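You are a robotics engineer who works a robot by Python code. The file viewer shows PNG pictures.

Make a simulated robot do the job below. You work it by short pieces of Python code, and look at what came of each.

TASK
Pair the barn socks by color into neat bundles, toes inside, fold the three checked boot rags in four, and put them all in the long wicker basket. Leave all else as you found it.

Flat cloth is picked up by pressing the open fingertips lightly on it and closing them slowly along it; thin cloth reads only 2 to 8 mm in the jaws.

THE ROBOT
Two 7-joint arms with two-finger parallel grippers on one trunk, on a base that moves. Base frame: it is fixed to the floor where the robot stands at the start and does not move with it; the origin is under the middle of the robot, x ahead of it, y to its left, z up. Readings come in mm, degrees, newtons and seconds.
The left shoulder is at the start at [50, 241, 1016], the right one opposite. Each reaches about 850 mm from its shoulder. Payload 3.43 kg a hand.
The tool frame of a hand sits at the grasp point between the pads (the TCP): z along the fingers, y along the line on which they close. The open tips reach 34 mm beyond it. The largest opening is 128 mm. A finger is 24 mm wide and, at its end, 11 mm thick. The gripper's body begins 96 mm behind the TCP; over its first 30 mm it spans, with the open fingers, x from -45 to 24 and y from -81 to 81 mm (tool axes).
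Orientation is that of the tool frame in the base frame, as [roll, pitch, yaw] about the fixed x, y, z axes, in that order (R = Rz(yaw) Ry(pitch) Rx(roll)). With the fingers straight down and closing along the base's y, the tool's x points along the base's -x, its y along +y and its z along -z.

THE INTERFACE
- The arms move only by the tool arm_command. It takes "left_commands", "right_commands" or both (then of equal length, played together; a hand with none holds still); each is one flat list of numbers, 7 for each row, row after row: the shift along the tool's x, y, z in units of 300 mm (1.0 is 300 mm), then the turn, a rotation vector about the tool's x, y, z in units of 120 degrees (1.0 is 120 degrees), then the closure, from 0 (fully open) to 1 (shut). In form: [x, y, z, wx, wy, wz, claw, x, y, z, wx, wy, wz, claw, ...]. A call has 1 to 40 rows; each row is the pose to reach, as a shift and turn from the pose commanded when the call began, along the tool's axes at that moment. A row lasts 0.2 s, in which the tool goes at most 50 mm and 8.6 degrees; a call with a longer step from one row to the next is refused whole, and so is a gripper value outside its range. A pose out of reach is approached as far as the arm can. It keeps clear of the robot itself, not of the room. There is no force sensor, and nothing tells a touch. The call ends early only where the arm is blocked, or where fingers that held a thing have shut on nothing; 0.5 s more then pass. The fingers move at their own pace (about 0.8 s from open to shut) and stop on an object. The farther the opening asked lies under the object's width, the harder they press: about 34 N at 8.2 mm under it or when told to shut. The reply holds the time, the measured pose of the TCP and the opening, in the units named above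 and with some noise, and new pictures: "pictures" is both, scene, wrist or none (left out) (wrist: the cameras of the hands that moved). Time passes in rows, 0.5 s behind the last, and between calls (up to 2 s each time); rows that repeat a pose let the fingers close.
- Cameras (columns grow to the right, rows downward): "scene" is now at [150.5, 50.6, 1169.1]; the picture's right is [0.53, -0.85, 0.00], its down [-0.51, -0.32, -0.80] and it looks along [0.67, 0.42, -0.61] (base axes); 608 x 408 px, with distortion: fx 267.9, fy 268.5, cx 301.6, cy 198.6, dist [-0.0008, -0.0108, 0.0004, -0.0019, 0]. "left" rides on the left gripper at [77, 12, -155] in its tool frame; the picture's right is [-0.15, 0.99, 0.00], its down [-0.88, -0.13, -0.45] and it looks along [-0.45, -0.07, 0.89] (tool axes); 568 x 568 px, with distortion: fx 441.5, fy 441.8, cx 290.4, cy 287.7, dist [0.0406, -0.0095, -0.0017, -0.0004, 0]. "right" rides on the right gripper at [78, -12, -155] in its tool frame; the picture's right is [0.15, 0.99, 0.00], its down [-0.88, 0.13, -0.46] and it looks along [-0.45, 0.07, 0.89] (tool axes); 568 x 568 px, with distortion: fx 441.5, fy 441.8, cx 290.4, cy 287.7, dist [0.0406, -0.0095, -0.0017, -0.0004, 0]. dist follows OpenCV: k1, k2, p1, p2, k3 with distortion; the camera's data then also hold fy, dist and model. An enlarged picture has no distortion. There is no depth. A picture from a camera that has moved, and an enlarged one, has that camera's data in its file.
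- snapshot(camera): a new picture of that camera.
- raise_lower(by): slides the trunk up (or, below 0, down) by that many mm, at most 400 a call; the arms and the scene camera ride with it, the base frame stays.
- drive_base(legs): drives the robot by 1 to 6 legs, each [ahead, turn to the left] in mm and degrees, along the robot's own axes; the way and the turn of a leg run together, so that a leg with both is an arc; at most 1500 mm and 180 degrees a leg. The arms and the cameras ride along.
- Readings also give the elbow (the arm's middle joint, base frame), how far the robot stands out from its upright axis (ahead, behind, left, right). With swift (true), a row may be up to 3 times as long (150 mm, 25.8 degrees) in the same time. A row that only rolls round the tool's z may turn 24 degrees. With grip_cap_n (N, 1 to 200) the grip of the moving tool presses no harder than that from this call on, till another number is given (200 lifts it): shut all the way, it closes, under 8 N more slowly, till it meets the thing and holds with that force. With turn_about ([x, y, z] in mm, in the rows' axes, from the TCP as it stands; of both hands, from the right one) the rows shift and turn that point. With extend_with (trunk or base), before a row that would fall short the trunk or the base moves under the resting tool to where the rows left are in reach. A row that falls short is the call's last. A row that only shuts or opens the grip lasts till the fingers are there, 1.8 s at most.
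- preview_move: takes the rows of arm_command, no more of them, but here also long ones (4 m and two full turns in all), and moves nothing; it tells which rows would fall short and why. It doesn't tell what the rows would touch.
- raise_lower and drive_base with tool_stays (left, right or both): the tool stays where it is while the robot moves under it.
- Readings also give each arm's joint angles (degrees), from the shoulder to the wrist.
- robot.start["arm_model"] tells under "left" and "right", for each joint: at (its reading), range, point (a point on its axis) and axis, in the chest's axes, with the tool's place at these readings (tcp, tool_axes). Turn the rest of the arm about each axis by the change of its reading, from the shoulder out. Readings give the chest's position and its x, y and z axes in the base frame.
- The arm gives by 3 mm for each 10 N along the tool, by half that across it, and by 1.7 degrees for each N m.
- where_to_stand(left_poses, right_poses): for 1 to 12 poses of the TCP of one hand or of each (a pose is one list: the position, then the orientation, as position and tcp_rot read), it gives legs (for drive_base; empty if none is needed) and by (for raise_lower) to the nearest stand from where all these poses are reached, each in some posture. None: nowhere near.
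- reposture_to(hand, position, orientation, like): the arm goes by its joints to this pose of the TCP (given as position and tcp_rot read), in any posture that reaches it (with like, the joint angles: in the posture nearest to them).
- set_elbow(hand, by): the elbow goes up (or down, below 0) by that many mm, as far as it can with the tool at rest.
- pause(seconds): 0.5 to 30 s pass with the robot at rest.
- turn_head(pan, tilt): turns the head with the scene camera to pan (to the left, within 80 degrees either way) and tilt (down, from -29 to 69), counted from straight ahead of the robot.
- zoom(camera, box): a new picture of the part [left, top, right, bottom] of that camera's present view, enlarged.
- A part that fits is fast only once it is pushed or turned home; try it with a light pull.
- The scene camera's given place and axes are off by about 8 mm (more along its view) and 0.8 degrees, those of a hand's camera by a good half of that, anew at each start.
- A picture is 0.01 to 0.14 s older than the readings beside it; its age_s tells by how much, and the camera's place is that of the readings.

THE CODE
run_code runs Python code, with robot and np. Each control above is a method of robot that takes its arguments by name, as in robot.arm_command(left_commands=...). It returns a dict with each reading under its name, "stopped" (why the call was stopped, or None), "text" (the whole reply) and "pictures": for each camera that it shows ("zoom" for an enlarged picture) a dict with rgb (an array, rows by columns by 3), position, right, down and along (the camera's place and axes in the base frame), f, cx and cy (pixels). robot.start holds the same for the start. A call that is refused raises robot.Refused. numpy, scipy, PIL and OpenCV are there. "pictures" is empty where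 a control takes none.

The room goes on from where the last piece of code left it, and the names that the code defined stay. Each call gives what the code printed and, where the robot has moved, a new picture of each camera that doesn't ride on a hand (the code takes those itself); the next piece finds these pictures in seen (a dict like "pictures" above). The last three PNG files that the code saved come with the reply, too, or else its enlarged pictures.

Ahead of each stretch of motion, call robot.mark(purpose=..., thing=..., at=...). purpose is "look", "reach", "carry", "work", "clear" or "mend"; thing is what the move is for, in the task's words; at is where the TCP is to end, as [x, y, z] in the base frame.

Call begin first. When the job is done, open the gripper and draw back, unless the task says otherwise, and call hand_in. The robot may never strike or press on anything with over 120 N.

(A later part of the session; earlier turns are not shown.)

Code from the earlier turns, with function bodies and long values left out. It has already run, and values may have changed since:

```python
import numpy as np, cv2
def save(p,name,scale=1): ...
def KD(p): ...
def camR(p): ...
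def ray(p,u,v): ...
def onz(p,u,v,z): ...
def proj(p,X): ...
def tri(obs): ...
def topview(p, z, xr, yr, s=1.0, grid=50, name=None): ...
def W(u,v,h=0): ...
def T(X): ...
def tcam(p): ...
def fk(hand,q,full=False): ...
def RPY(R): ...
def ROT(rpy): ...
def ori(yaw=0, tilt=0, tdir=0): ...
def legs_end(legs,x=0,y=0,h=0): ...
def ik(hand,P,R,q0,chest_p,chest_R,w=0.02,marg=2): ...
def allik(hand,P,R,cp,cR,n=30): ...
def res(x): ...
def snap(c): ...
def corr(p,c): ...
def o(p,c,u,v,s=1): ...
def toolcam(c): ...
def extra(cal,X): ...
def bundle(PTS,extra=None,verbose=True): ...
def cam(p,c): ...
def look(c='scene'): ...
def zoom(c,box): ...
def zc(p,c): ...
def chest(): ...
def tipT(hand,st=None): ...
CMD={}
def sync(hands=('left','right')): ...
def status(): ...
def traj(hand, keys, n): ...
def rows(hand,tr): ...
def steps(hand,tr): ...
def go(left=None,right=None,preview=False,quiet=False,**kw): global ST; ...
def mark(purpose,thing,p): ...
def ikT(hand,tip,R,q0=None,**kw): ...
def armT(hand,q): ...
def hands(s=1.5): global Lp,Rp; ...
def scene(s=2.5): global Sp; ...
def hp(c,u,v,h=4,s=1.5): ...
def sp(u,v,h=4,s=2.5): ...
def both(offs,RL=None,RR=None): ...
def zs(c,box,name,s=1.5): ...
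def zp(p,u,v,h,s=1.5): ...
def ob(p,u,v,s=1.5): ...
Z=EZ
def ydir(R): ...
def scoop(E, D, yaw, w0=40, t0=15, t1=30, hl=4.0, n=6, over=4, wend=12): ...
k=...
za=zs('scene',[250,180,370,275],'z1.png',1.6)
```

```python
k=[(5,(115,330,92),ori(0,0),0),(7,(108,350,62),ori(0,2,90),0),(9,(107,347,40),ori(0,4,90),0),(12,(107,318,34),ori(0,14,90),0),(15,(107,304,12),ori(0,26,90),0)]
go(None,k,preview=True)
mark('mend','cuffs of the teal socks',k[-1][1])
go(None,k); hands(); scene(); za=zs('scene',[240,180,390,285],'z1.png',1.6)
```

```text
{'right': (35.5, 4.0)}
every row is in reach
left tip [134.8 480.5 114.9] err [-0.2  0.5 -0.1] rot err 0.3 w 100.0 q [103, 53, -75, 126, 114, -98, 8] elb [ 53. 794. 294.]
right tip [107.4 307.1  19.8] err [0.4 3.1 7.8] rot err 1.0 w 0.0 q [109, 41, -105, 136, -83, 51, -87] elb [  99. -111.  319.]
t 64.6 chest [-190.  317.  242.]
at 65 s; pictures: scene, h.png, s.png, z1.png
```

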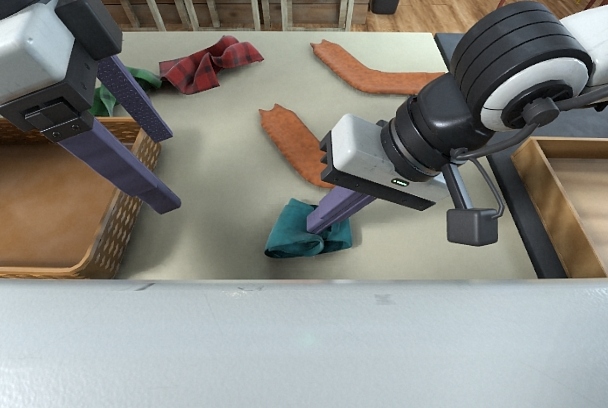

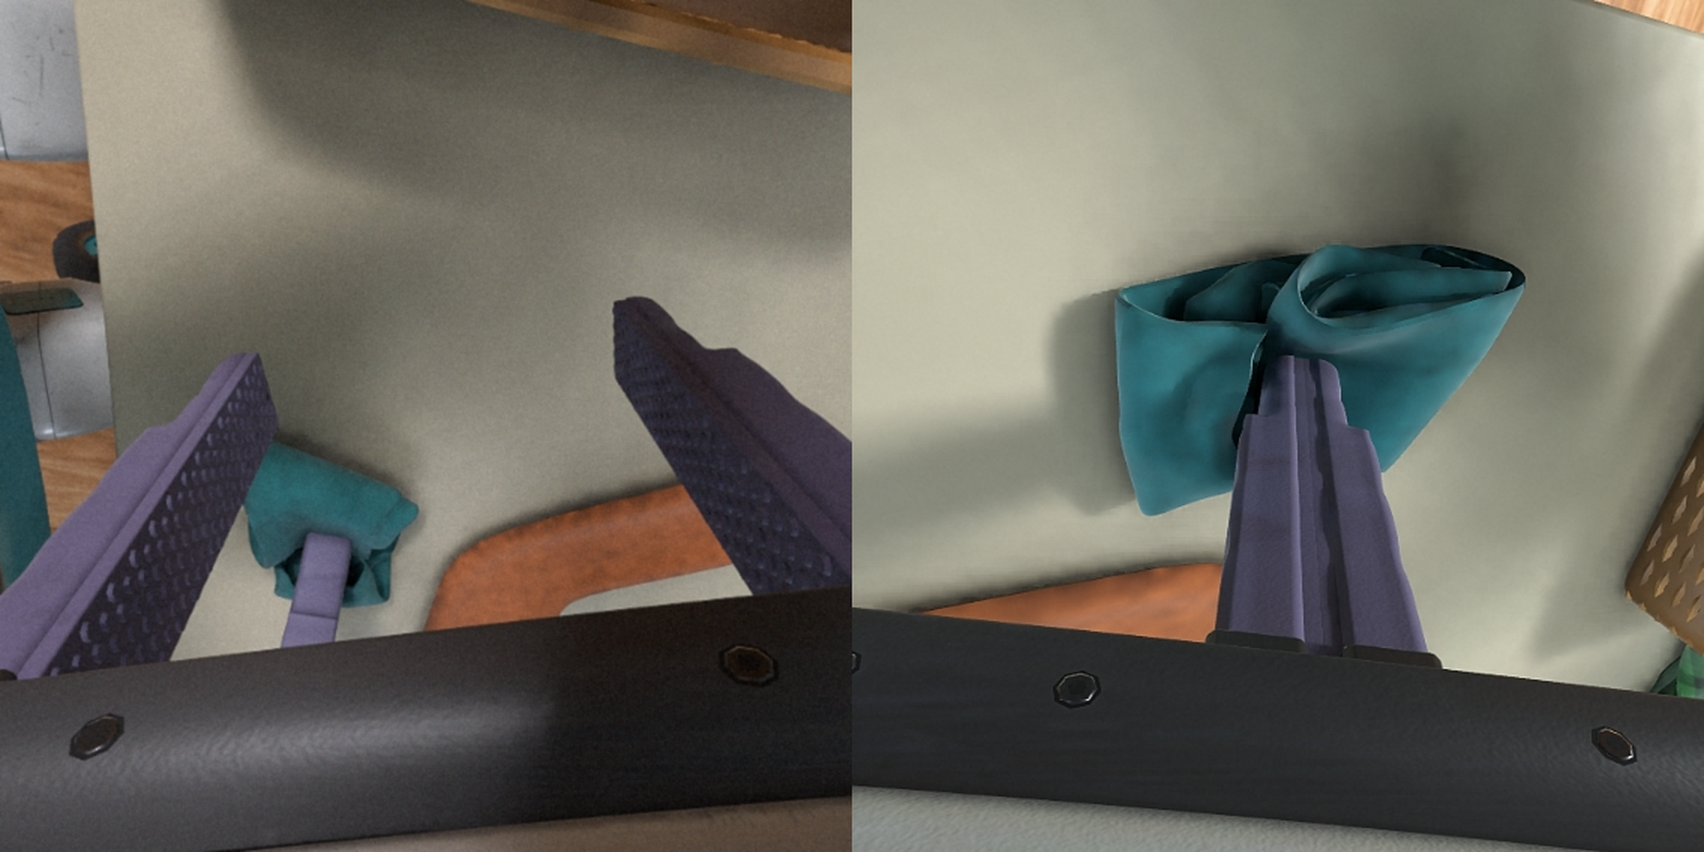

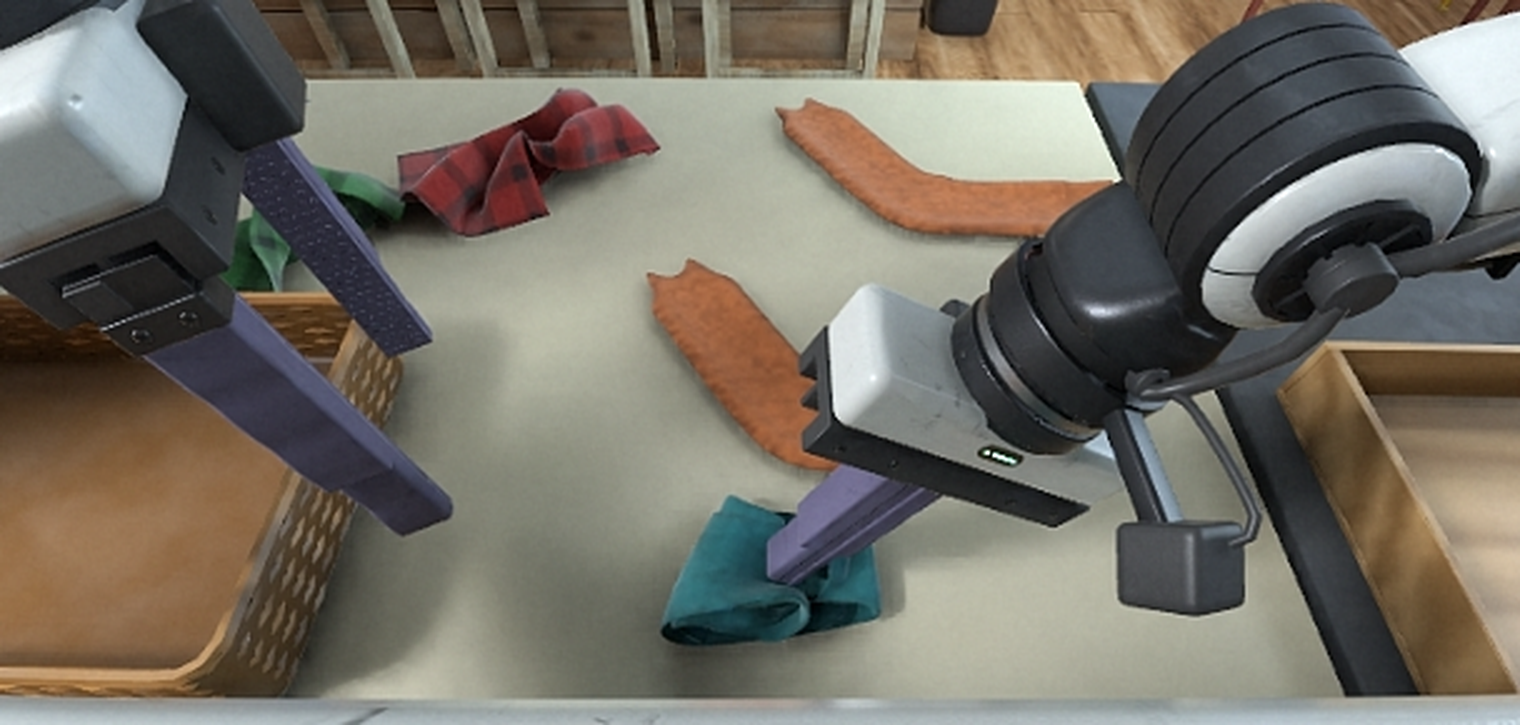

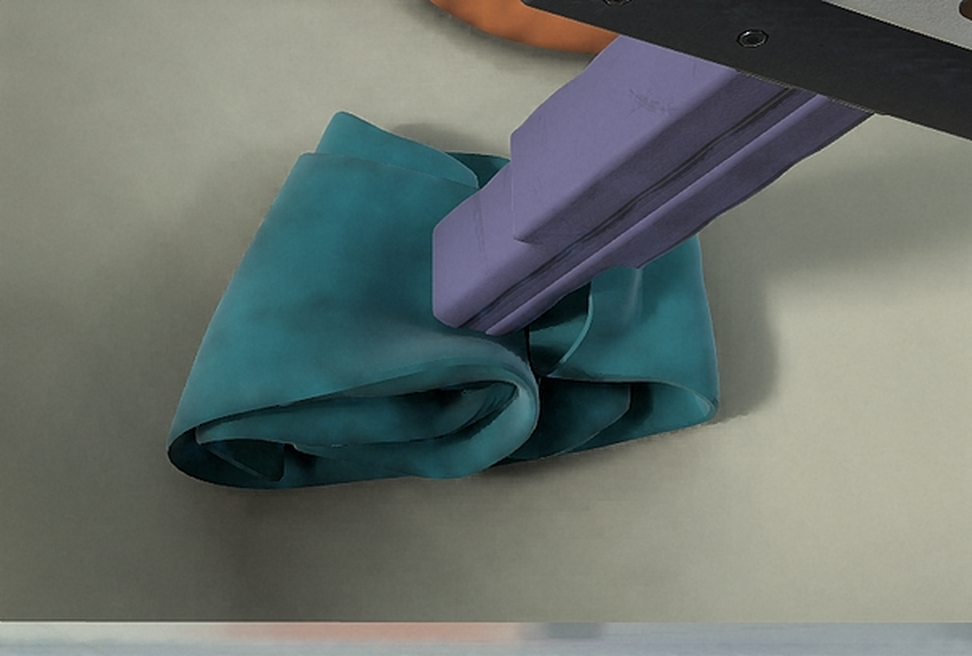

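```python
a=zp(za,168,455,16,1.6); b=zp(za,302,155,24,1.6); print(a,b,zp(za,540,400,24,1.6),zp(za,718,405,16,1.6))
E=(a+b)/2; E[2]=0; e=b-a; D=np.array([-e[1],e[0],0]); D/=np.linalg.norm(D); yaw=np.degrees(np.arctan2(D[1],D[0]))-90; print(E,D,yaw)
sc_=scoop(E,D,yaw,w0=34,t0=12,t1=22,hl=5,n=4,over=4)
kl=[(7,sc_[0][0]+Z*38+D*14,sc_[0][1],34)]
kr=[(2,(107,300,40),None,0),(6,(107,225,75),ori(0,28,90),0),(7,None,None,0)]
go(kl,kr,preview=True)
mark('mend','heel end of the teal sock roll',kl[-1][1])
go(kl,kr); hands(); scene()
```

```text
[ 67.5 371.8  16. ] [137.6 344.9  24. ] [ 77.5 291.5  24. ] [ 79.6 251.8  16. ]
[102.55 358.35   0.  ] [0.36 0.93 0.  ] -20.993681789746077
{'left': (26.8, 7.1), 'right': (26.0, 0.5)}
every row is in reach
left tip [103.3 359.5  48.5] err [ 0.3 -0.1  0.3] rot err 0.4 w 33.8 q [102, 33, -86, 126, 107, -81, 73] elb [123. 711. 297.]
right tip [106.7 225.   75.6] err [-0.3  0.   0.6] rot err 0.2 w 0.0 q [115, 62, -99, 138, -65, 63, -106] elb [  13. -188.  307.]
t 66.7 chest [-190.  317.  242.]
at 67 s; pictures: scene, h.png, s.png
```

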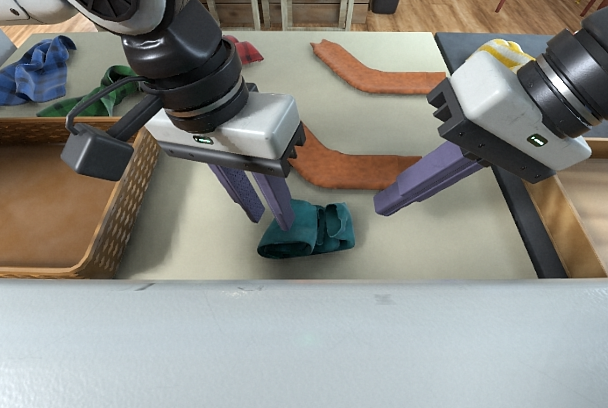

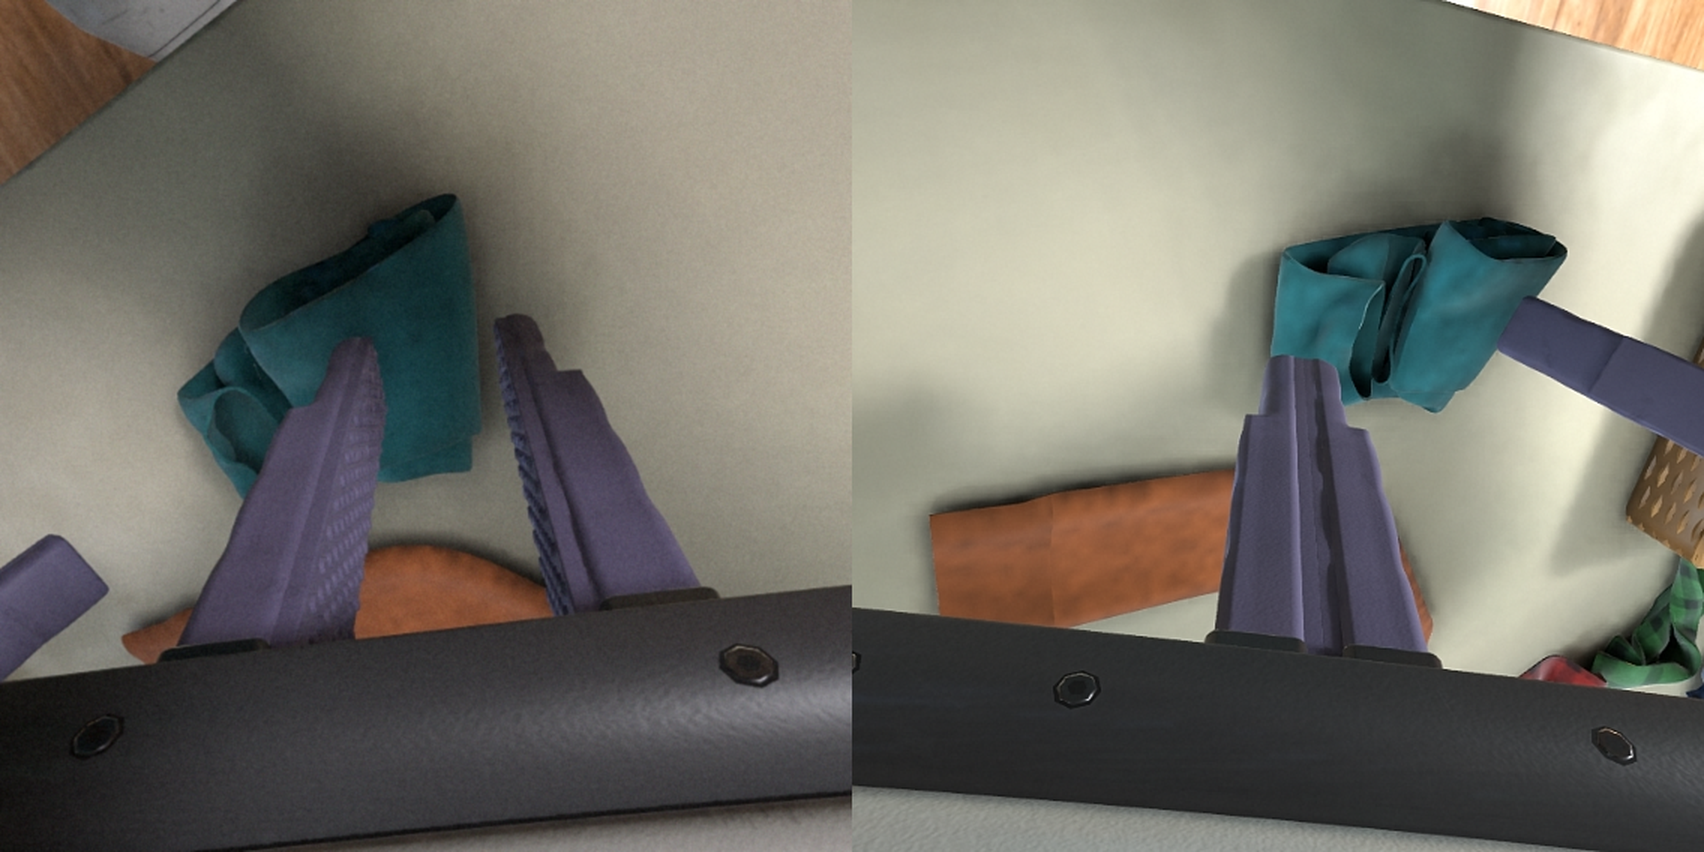

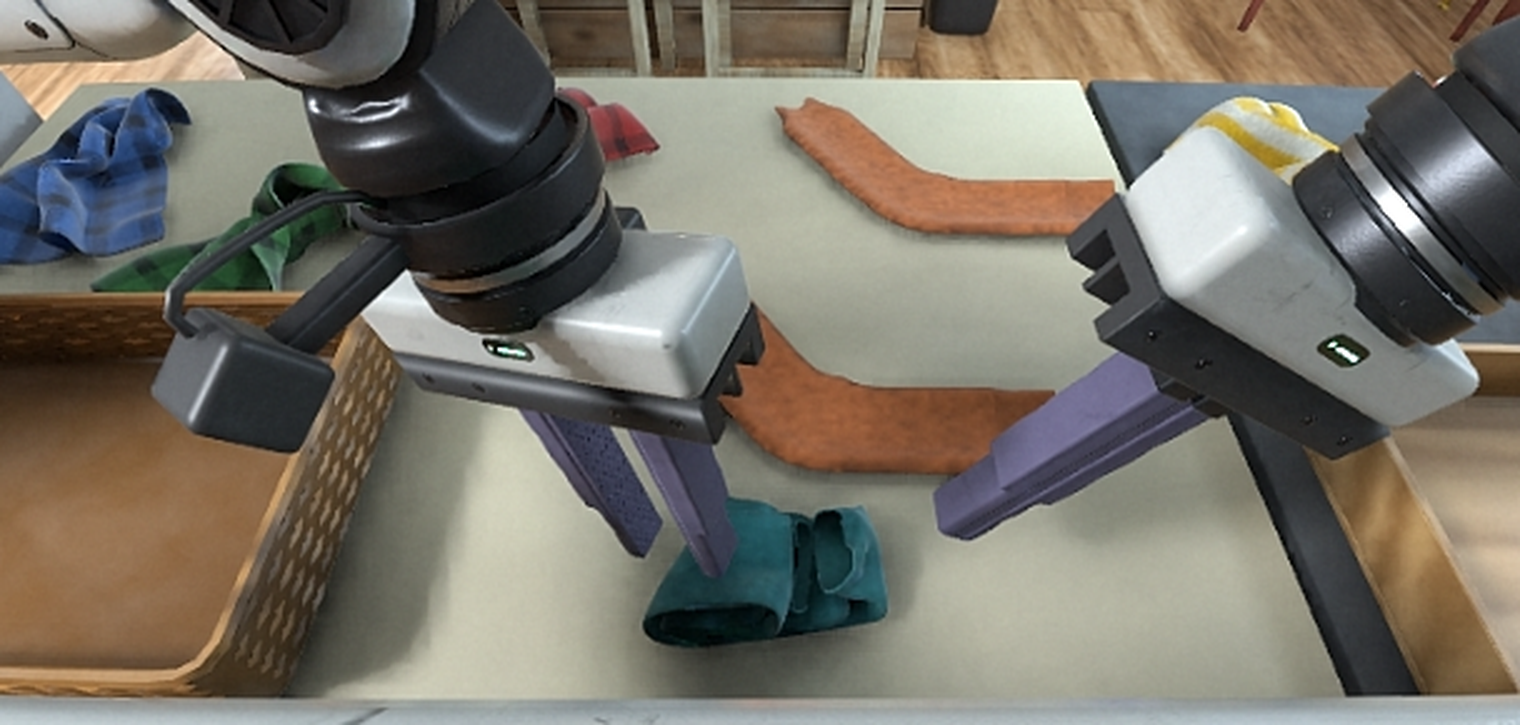

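```python
a=hp('left',458,200,16); b=hp('left',478,432,20); print(a,b,sp(643,628,16))
E=(a+b)/2; E[2]=0; e=b-a; D=np.array([-e[1],e[0],0]); D/=np.linalg.norm(D); yaw=np.degrees(np.arctan2(D[1],D[0]))-90; print(E,D,yaw)
sc_=scoop(E,D,yaw,w0=34,t0=15,t1=30,hl=5.5,n=4,over=4,wend=14)
mark('mend','heel end of the teal sock roll',sc_[-1][0])
k=[(2,sc_[0][0]+Z*14+D*3,sc_[0][1],34),(4,)+sc_[0],(5,)+sc_[0]]+[(6+i,)+sc_[i+1] for i in range(4)]+[(10,sc_[-1][0]-D*2+Z*2,None,0),(11,None,None,0)]
go(k); hands(); scene(); za=zs('scene',[240,180,390,285],'z1.png',1.6)
```

```text
[ 68.2 378.3  16. ] [139.1 349.1  20. ] [ 70.5 381.5  16. ]
[103.65 363.7    0.  ] [0.38 0.92 0.  ] -22.38419944717961
left tip [ 94.5 340.5  17.1] err [ 0.3 -0.2  2.1] rot err 0.1 w 8.2 q [88, 44, -86, 128, 106, -67, 58] elb [ 94. 761. 236.]
right tip [106.6 225.1  75.5] err [-0.4  0.1  0.5] rot err 0.3 w 0.0 q [115, 62, -100, 138, -65, 63, -106] elb [  13. -188.  308.]
t 69.2 chest [-190.  316.  243.]
at 69 s; pictures: scene, h.png, s.png, z1.png
```

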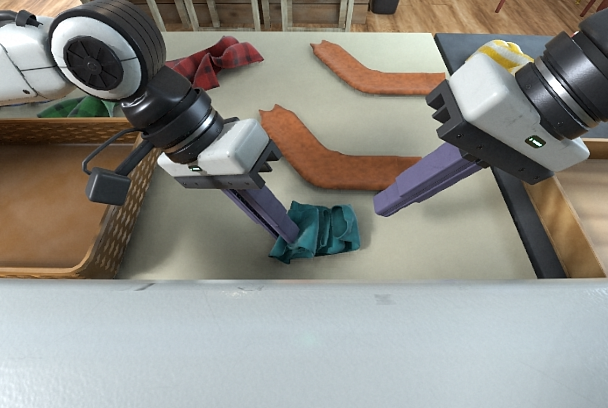

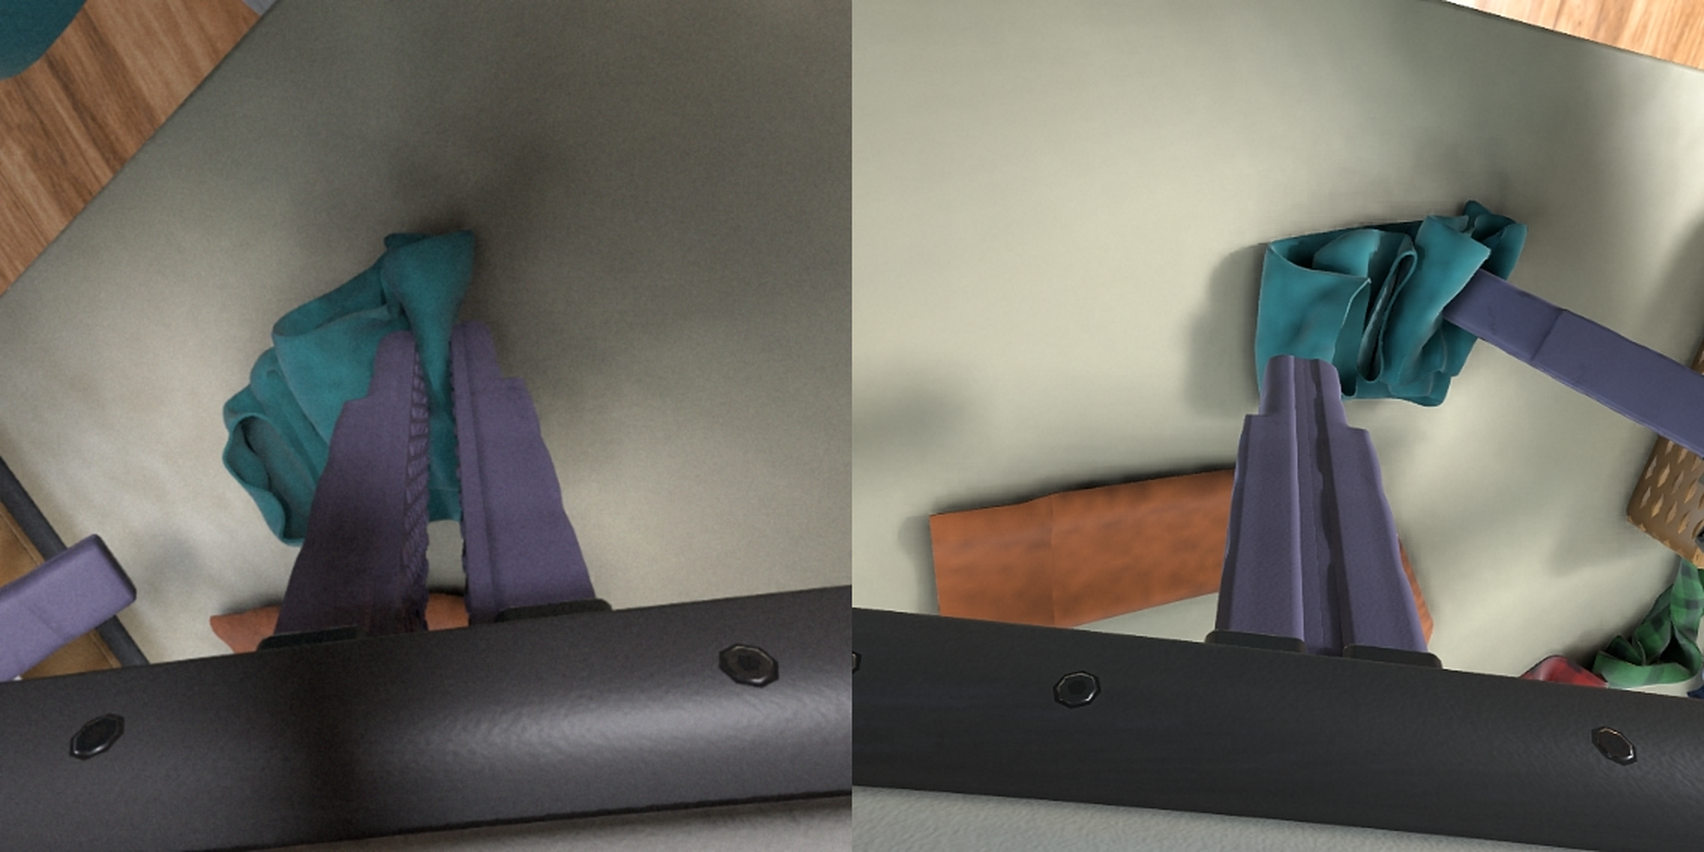

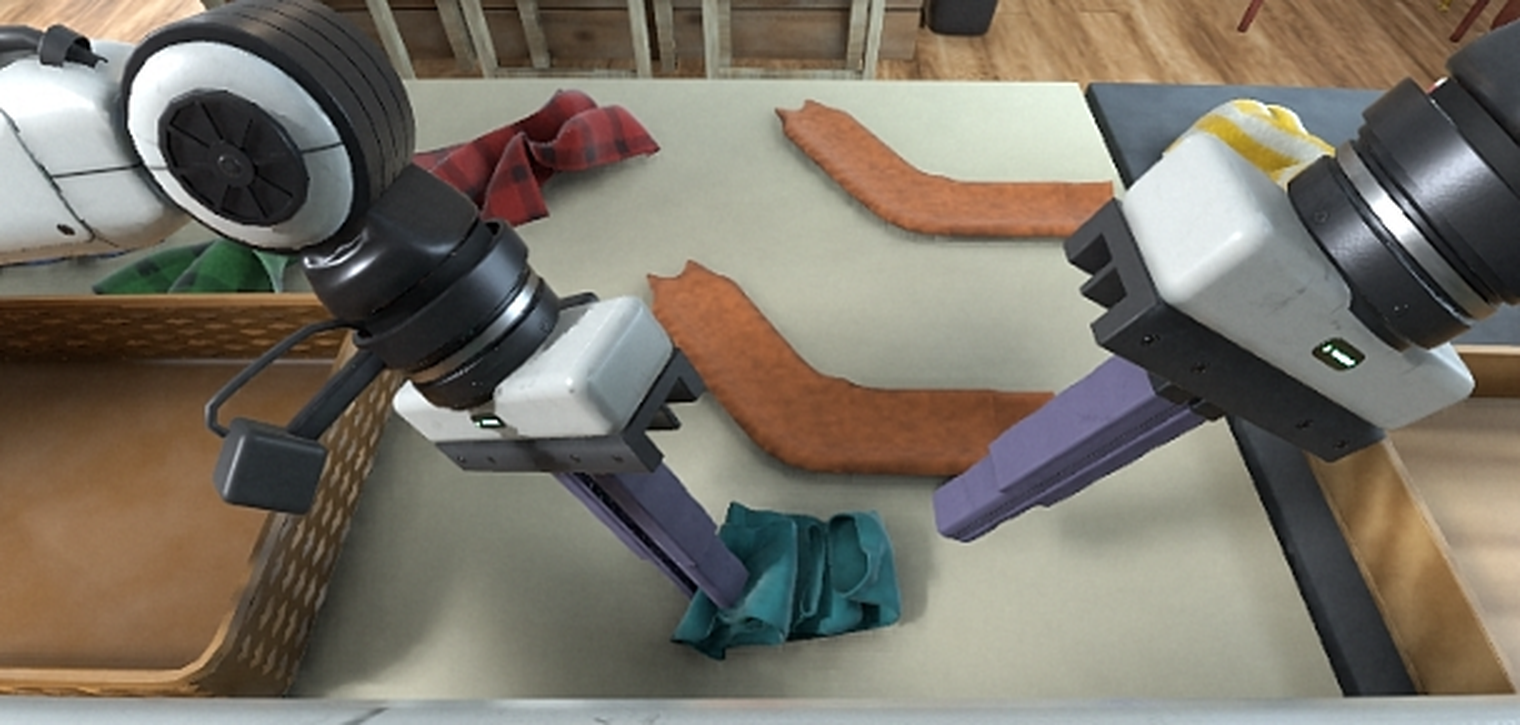

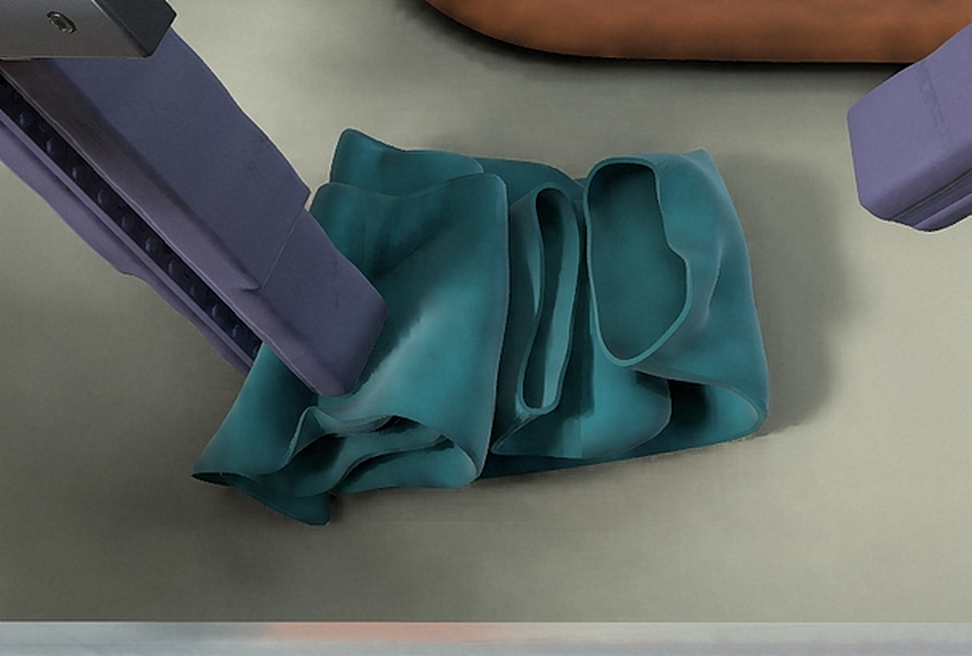

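```python
zb=zs('right',[250,120,450,290],'z2.png',1.5)
print('inner near',tri([ob(za,535,413,1.6),ob(Rp,1408-852,251)]),'inner far',tri([ob(za,552,186,1.6),ob(Rp,1373-852,379)]))
print('outer near',tri([ob(za,625,364,1.6),ob(Rp,1368-852,279)]))
print('packet end',zp(za,505,300,28,1.6))
```

```text
inner near (array([ 72.8, 292.9,  30.2]), [0.1, 0.1]) inner far (array([125. , 287.5,  33.1]), [0.6, 0.6])
outer near (array([ 82.5, 273.8,  34.1]), [0.0, 0.0])
packet end [ 99.9 298.5  28. ]
at 69 s; pictures: z2.png
```

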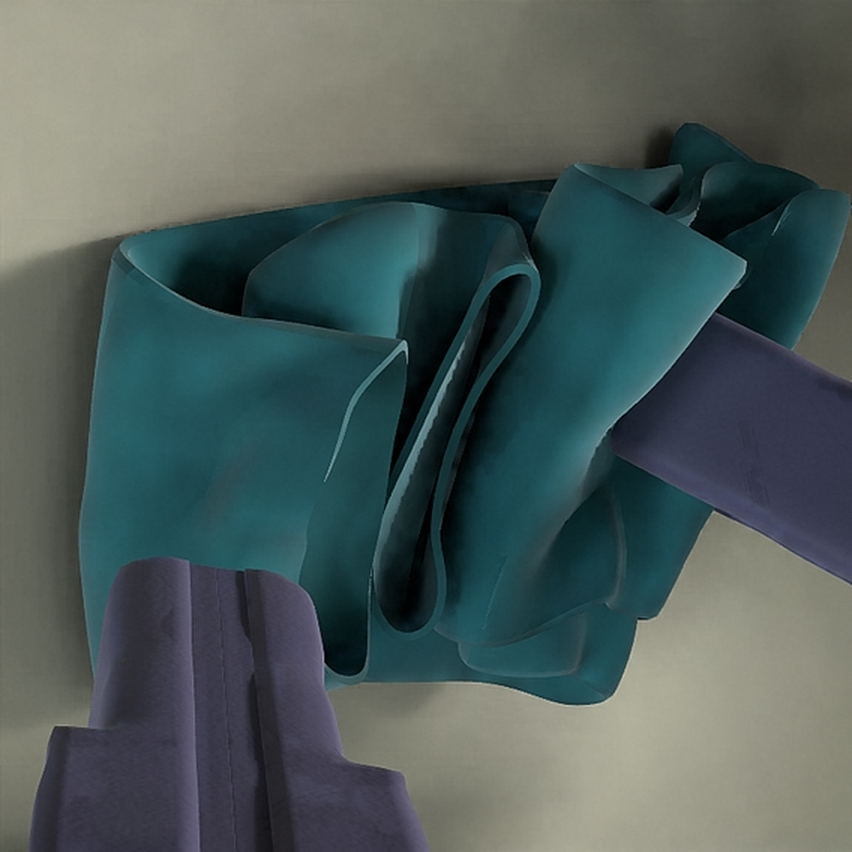

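```python
td=np.degrees(np.arctan2(-D[1],-D[0])); pl=CMD['left'][0].copy(); pl[2]=21
kl=[(4,pl,ori(yaw,42,td),0)]
kr=[(5,(101,306,48),ori(0,20,90),0),(7,(100,310,26),None,0),(10,(100,288,23),None,0),(13,(101,262,15.5),None,0),(19,(104,198,14.5),None,0),(22,(112,175,60),ori(0,12,90),0)]
go(kl,kr,preview=True)
mark('mend','cuffs of the teal socks',kr[-2][1])
go(kl,kr); hands(); scene(); za=zs('scene',[250,180,420,285],'z1.png',1.6)
```

```text
{'left': (1.7, 3.0), 'right': (22.7, 2.7)}
every row is in reach
left tip [ 94.6 340.6  21.7] err [ 0.4 -0.2  0.7] rot err 0.2 w 7.7 q [80, 52, -83, 127, 113, -61, 45] elb [ 62. 790. 209.]
right tip [111.5 175.   60.8] err [-0.5 -0.   0.8] rot err 0.3 w 0.0 q [122, 56, -105, 136, -66, 74, -103] elb [  26. -171.  338.]
t 74.1 chest [-190.  316.  242.]
at 74 s; pictures: scene, h.png, s.png, z1.png
```

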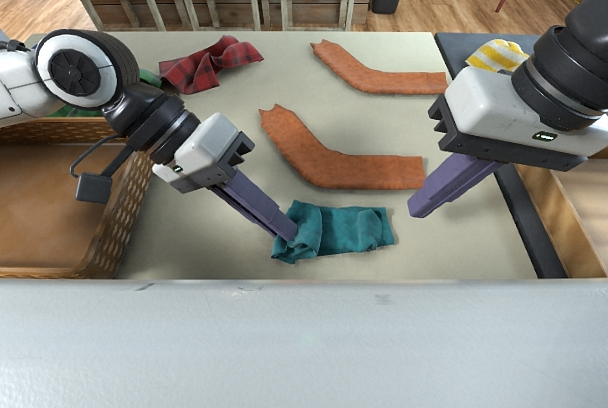

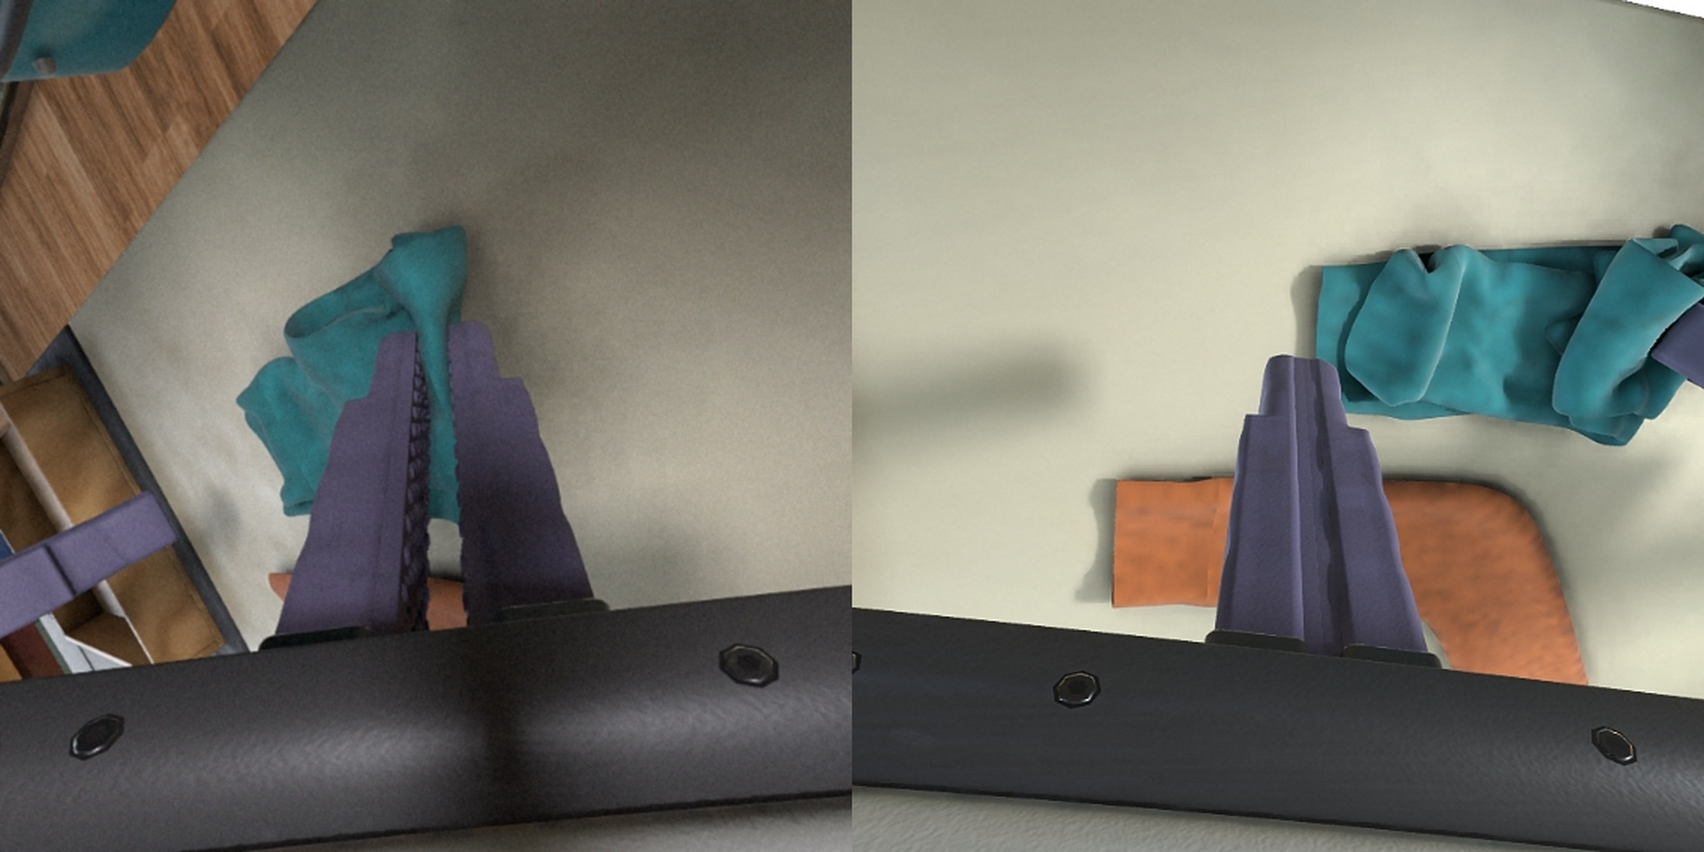

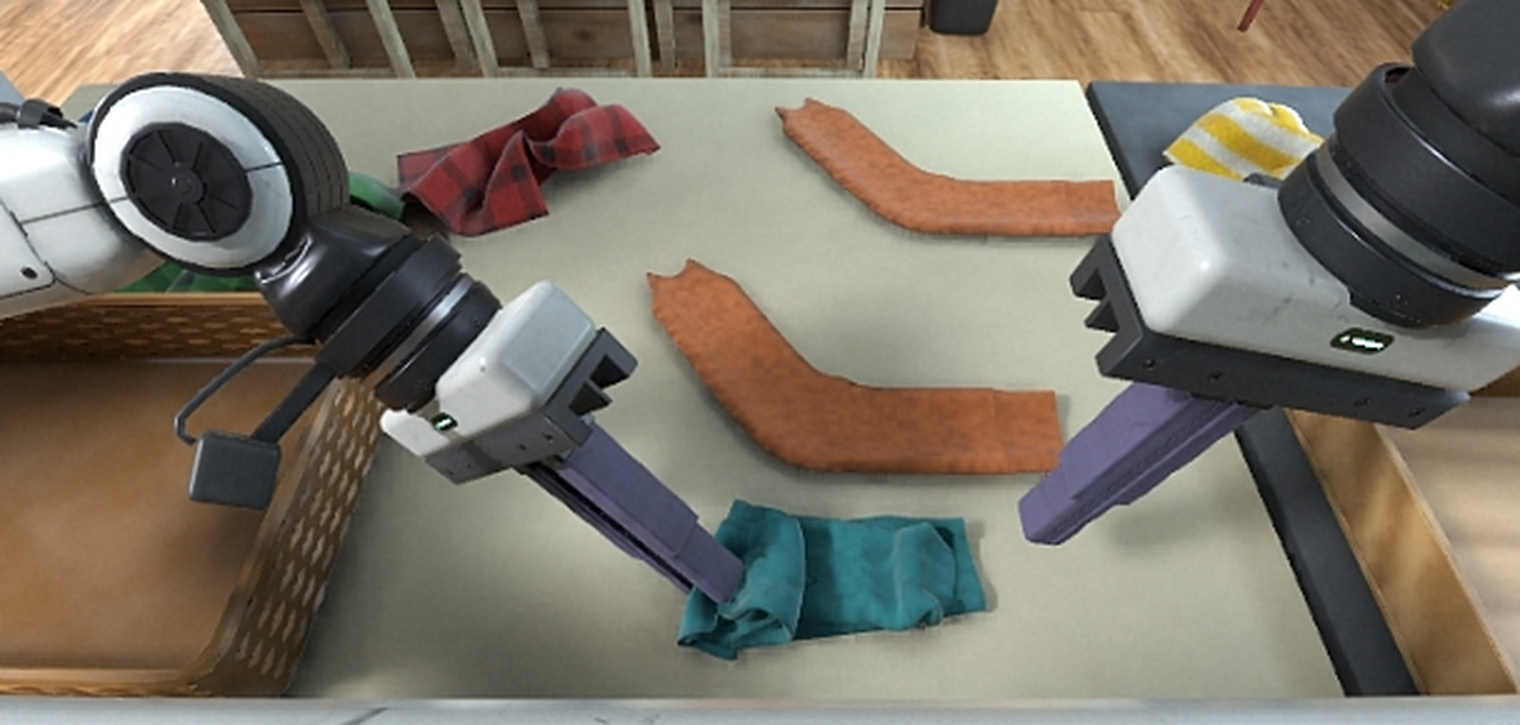

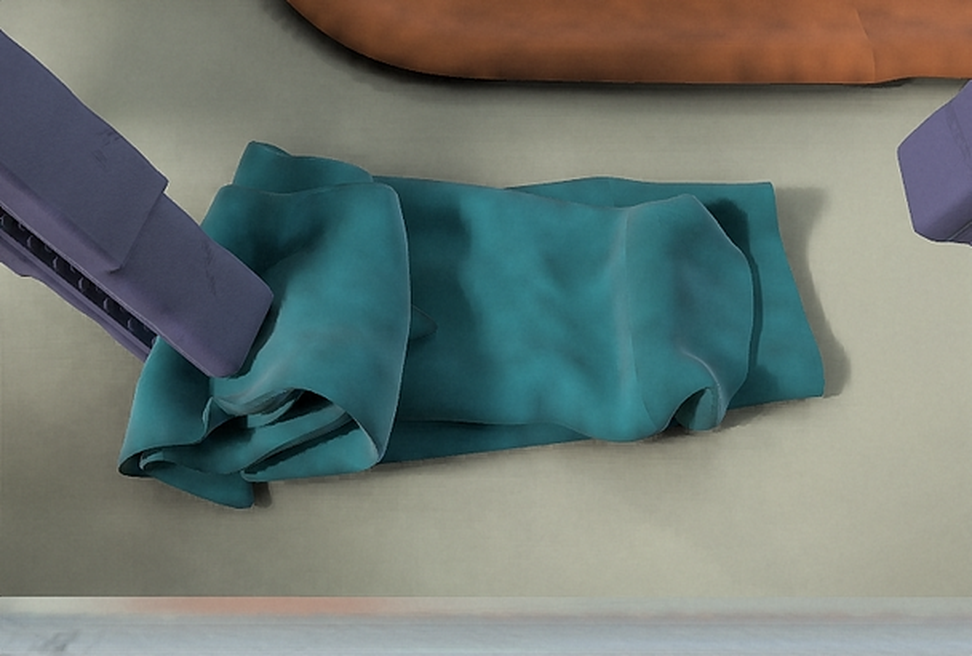

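```python
kl=[(3,(93,350,44),ori(-18,30,td+4),0),(6,(92,347,64),ori(-6,13,262),0),(9,(94,322,68),ori(8,4,100),0),(12,(97,297,54),ori(20,15,110),0),(15,(99,285,34),ori(28,25,116),0)]
kr=[(8,(260,90,110),ori(0,0),30),(15,(380,45,80),ori(0,10,0),30)]
go(kl,kr,preview=True)
mark('work','roll the teal socks onto their cuffs',kl[-1][1])
go(kl,kr); hands(); scene(); za=zs('scene',[250,180,400,285],'z1.png',1.6)
```

```text
{'left': (12.8, 7.3), 'right': (26.9, 1.5)}
every row is in reach
left tip [ 99.1 284.8  34.3] err [ 0.1 -0.2  0.3] rot err 0.4 w 7.2 q [110, -12, -101, 85, 123, -100, 120] elb [142. 476. 339.]
right tip [379.4  45.   79.8] err [-0.6  0.  -0.2] rot err 0.3 w 30.0 q [115, 43, -109, 83, -78, 83, -143] elb [  83. -121.  336.]
t 77.6 chest [-190.  317.  242.]
at 78 s; pictures: scene, h.png, s.png, z1.png
```

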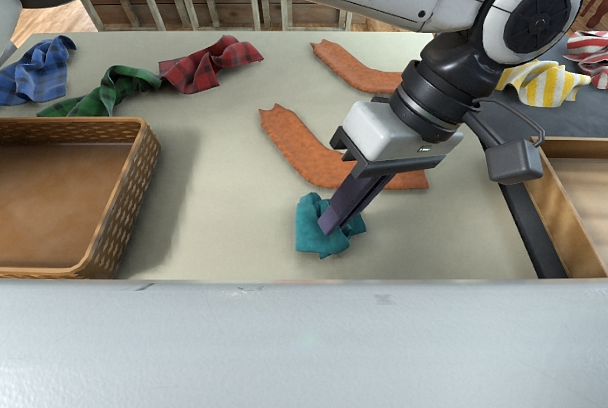

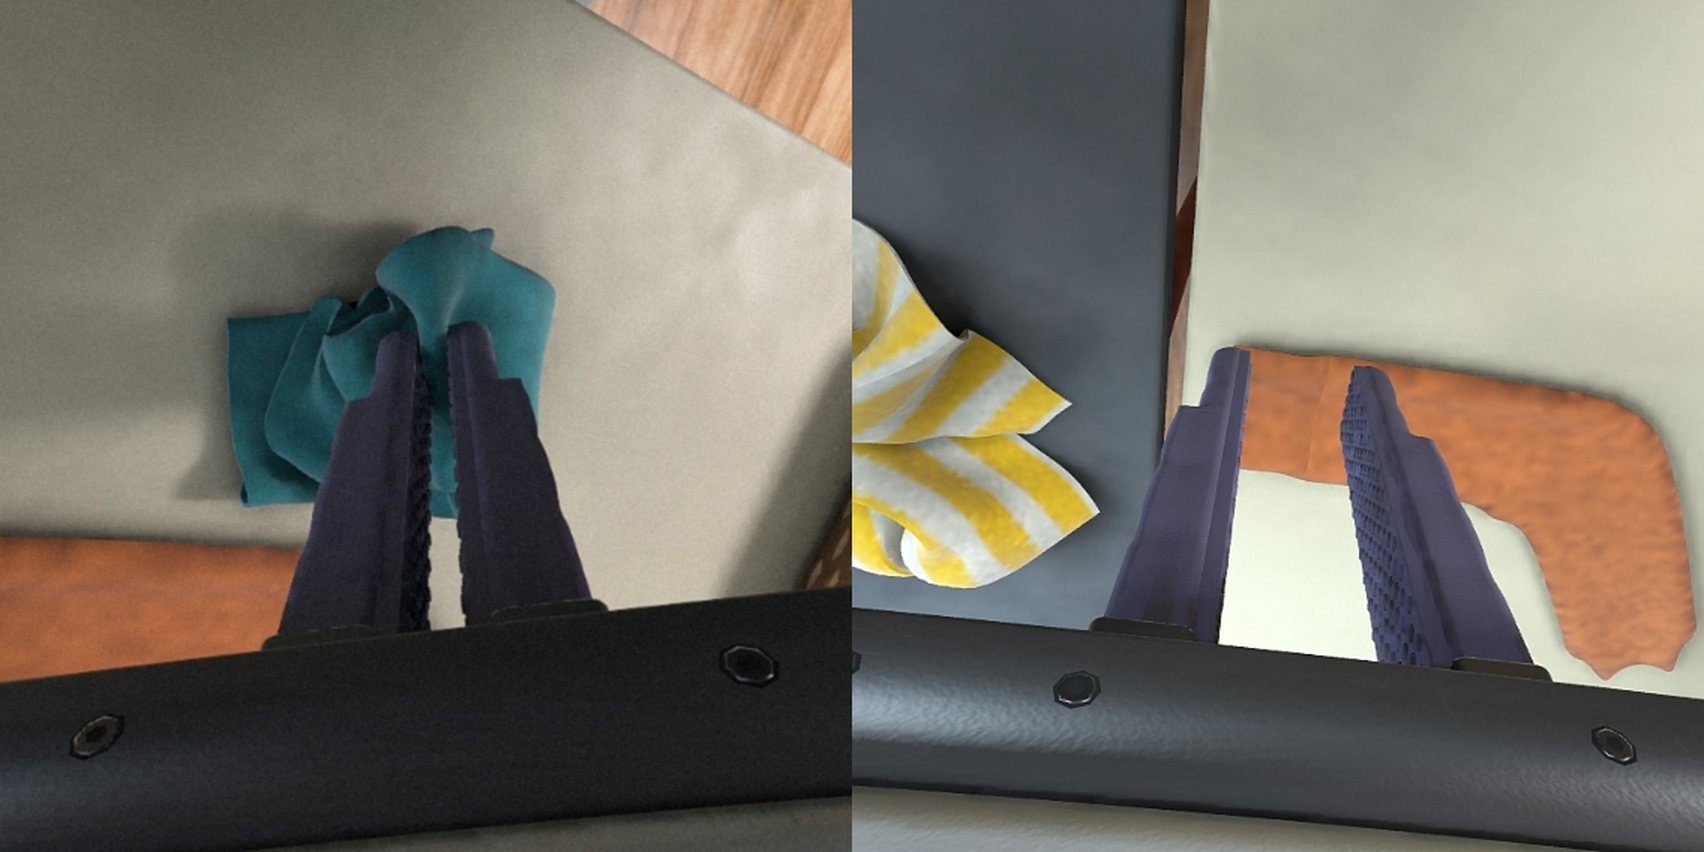

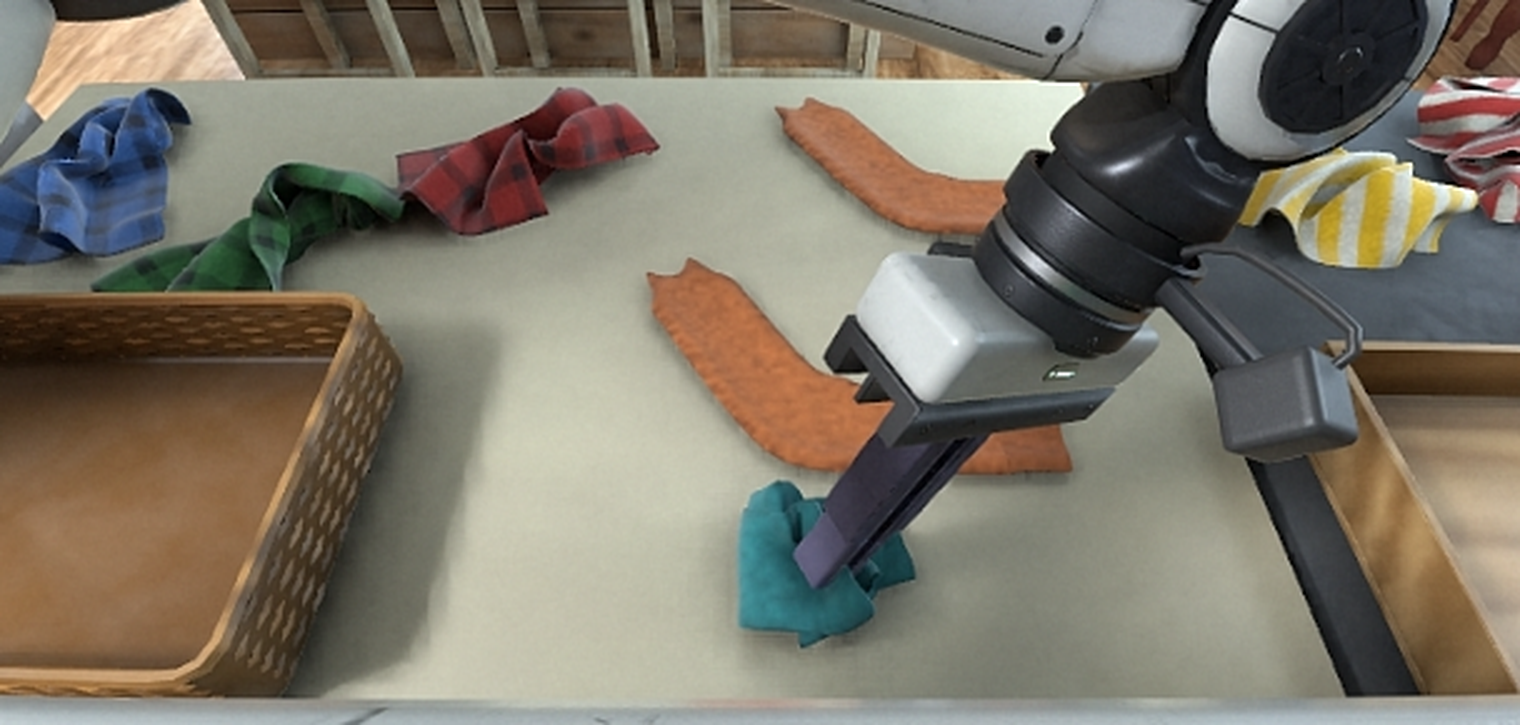

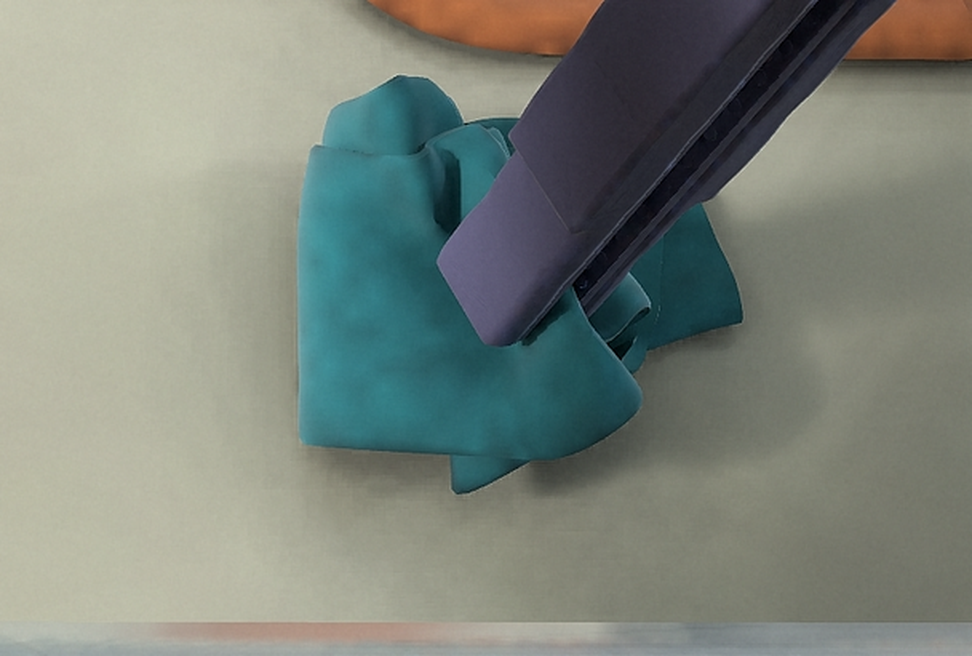

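```python
kl=[(3,(111,281,30),ori(18,25,110),0),(5,(112,279,28),None,24),(7,(119,258,34),ori(18,18,110),30),(9,(119,258,75),ori(10,10,110),50),(19,(114,305,92),ori(-72,0),112)]
go(kl,preview=True)
mark('clear','teal sock bundle',kl[-1][1])
go(kl); hands(); scene(); za=zs('scene',[260,175,390,275],'z1.png',1.6)
```

```text
{'left': (21.5, 8.3)}
every row is in reach
left tip [114.2 304.7  92.2] err [ 0.2 -0.3  0.2] rot err 0.3 w 112.2 q [103, 11, -79, 111, 107, -97, 30] elb [157. 601. 318.]
right tip [379.4  44.9  80.1] err [-0.6 -0.1  0.1] rot err 0.3 w 30.0 q [115, 43, -109, 83, -78, 83, -143] elb [  83. -122.  337.]
t 82.4 chest [-190.  316.  243.]
at 82 s; pictures: scene, h.png, s.png, z1.png
```

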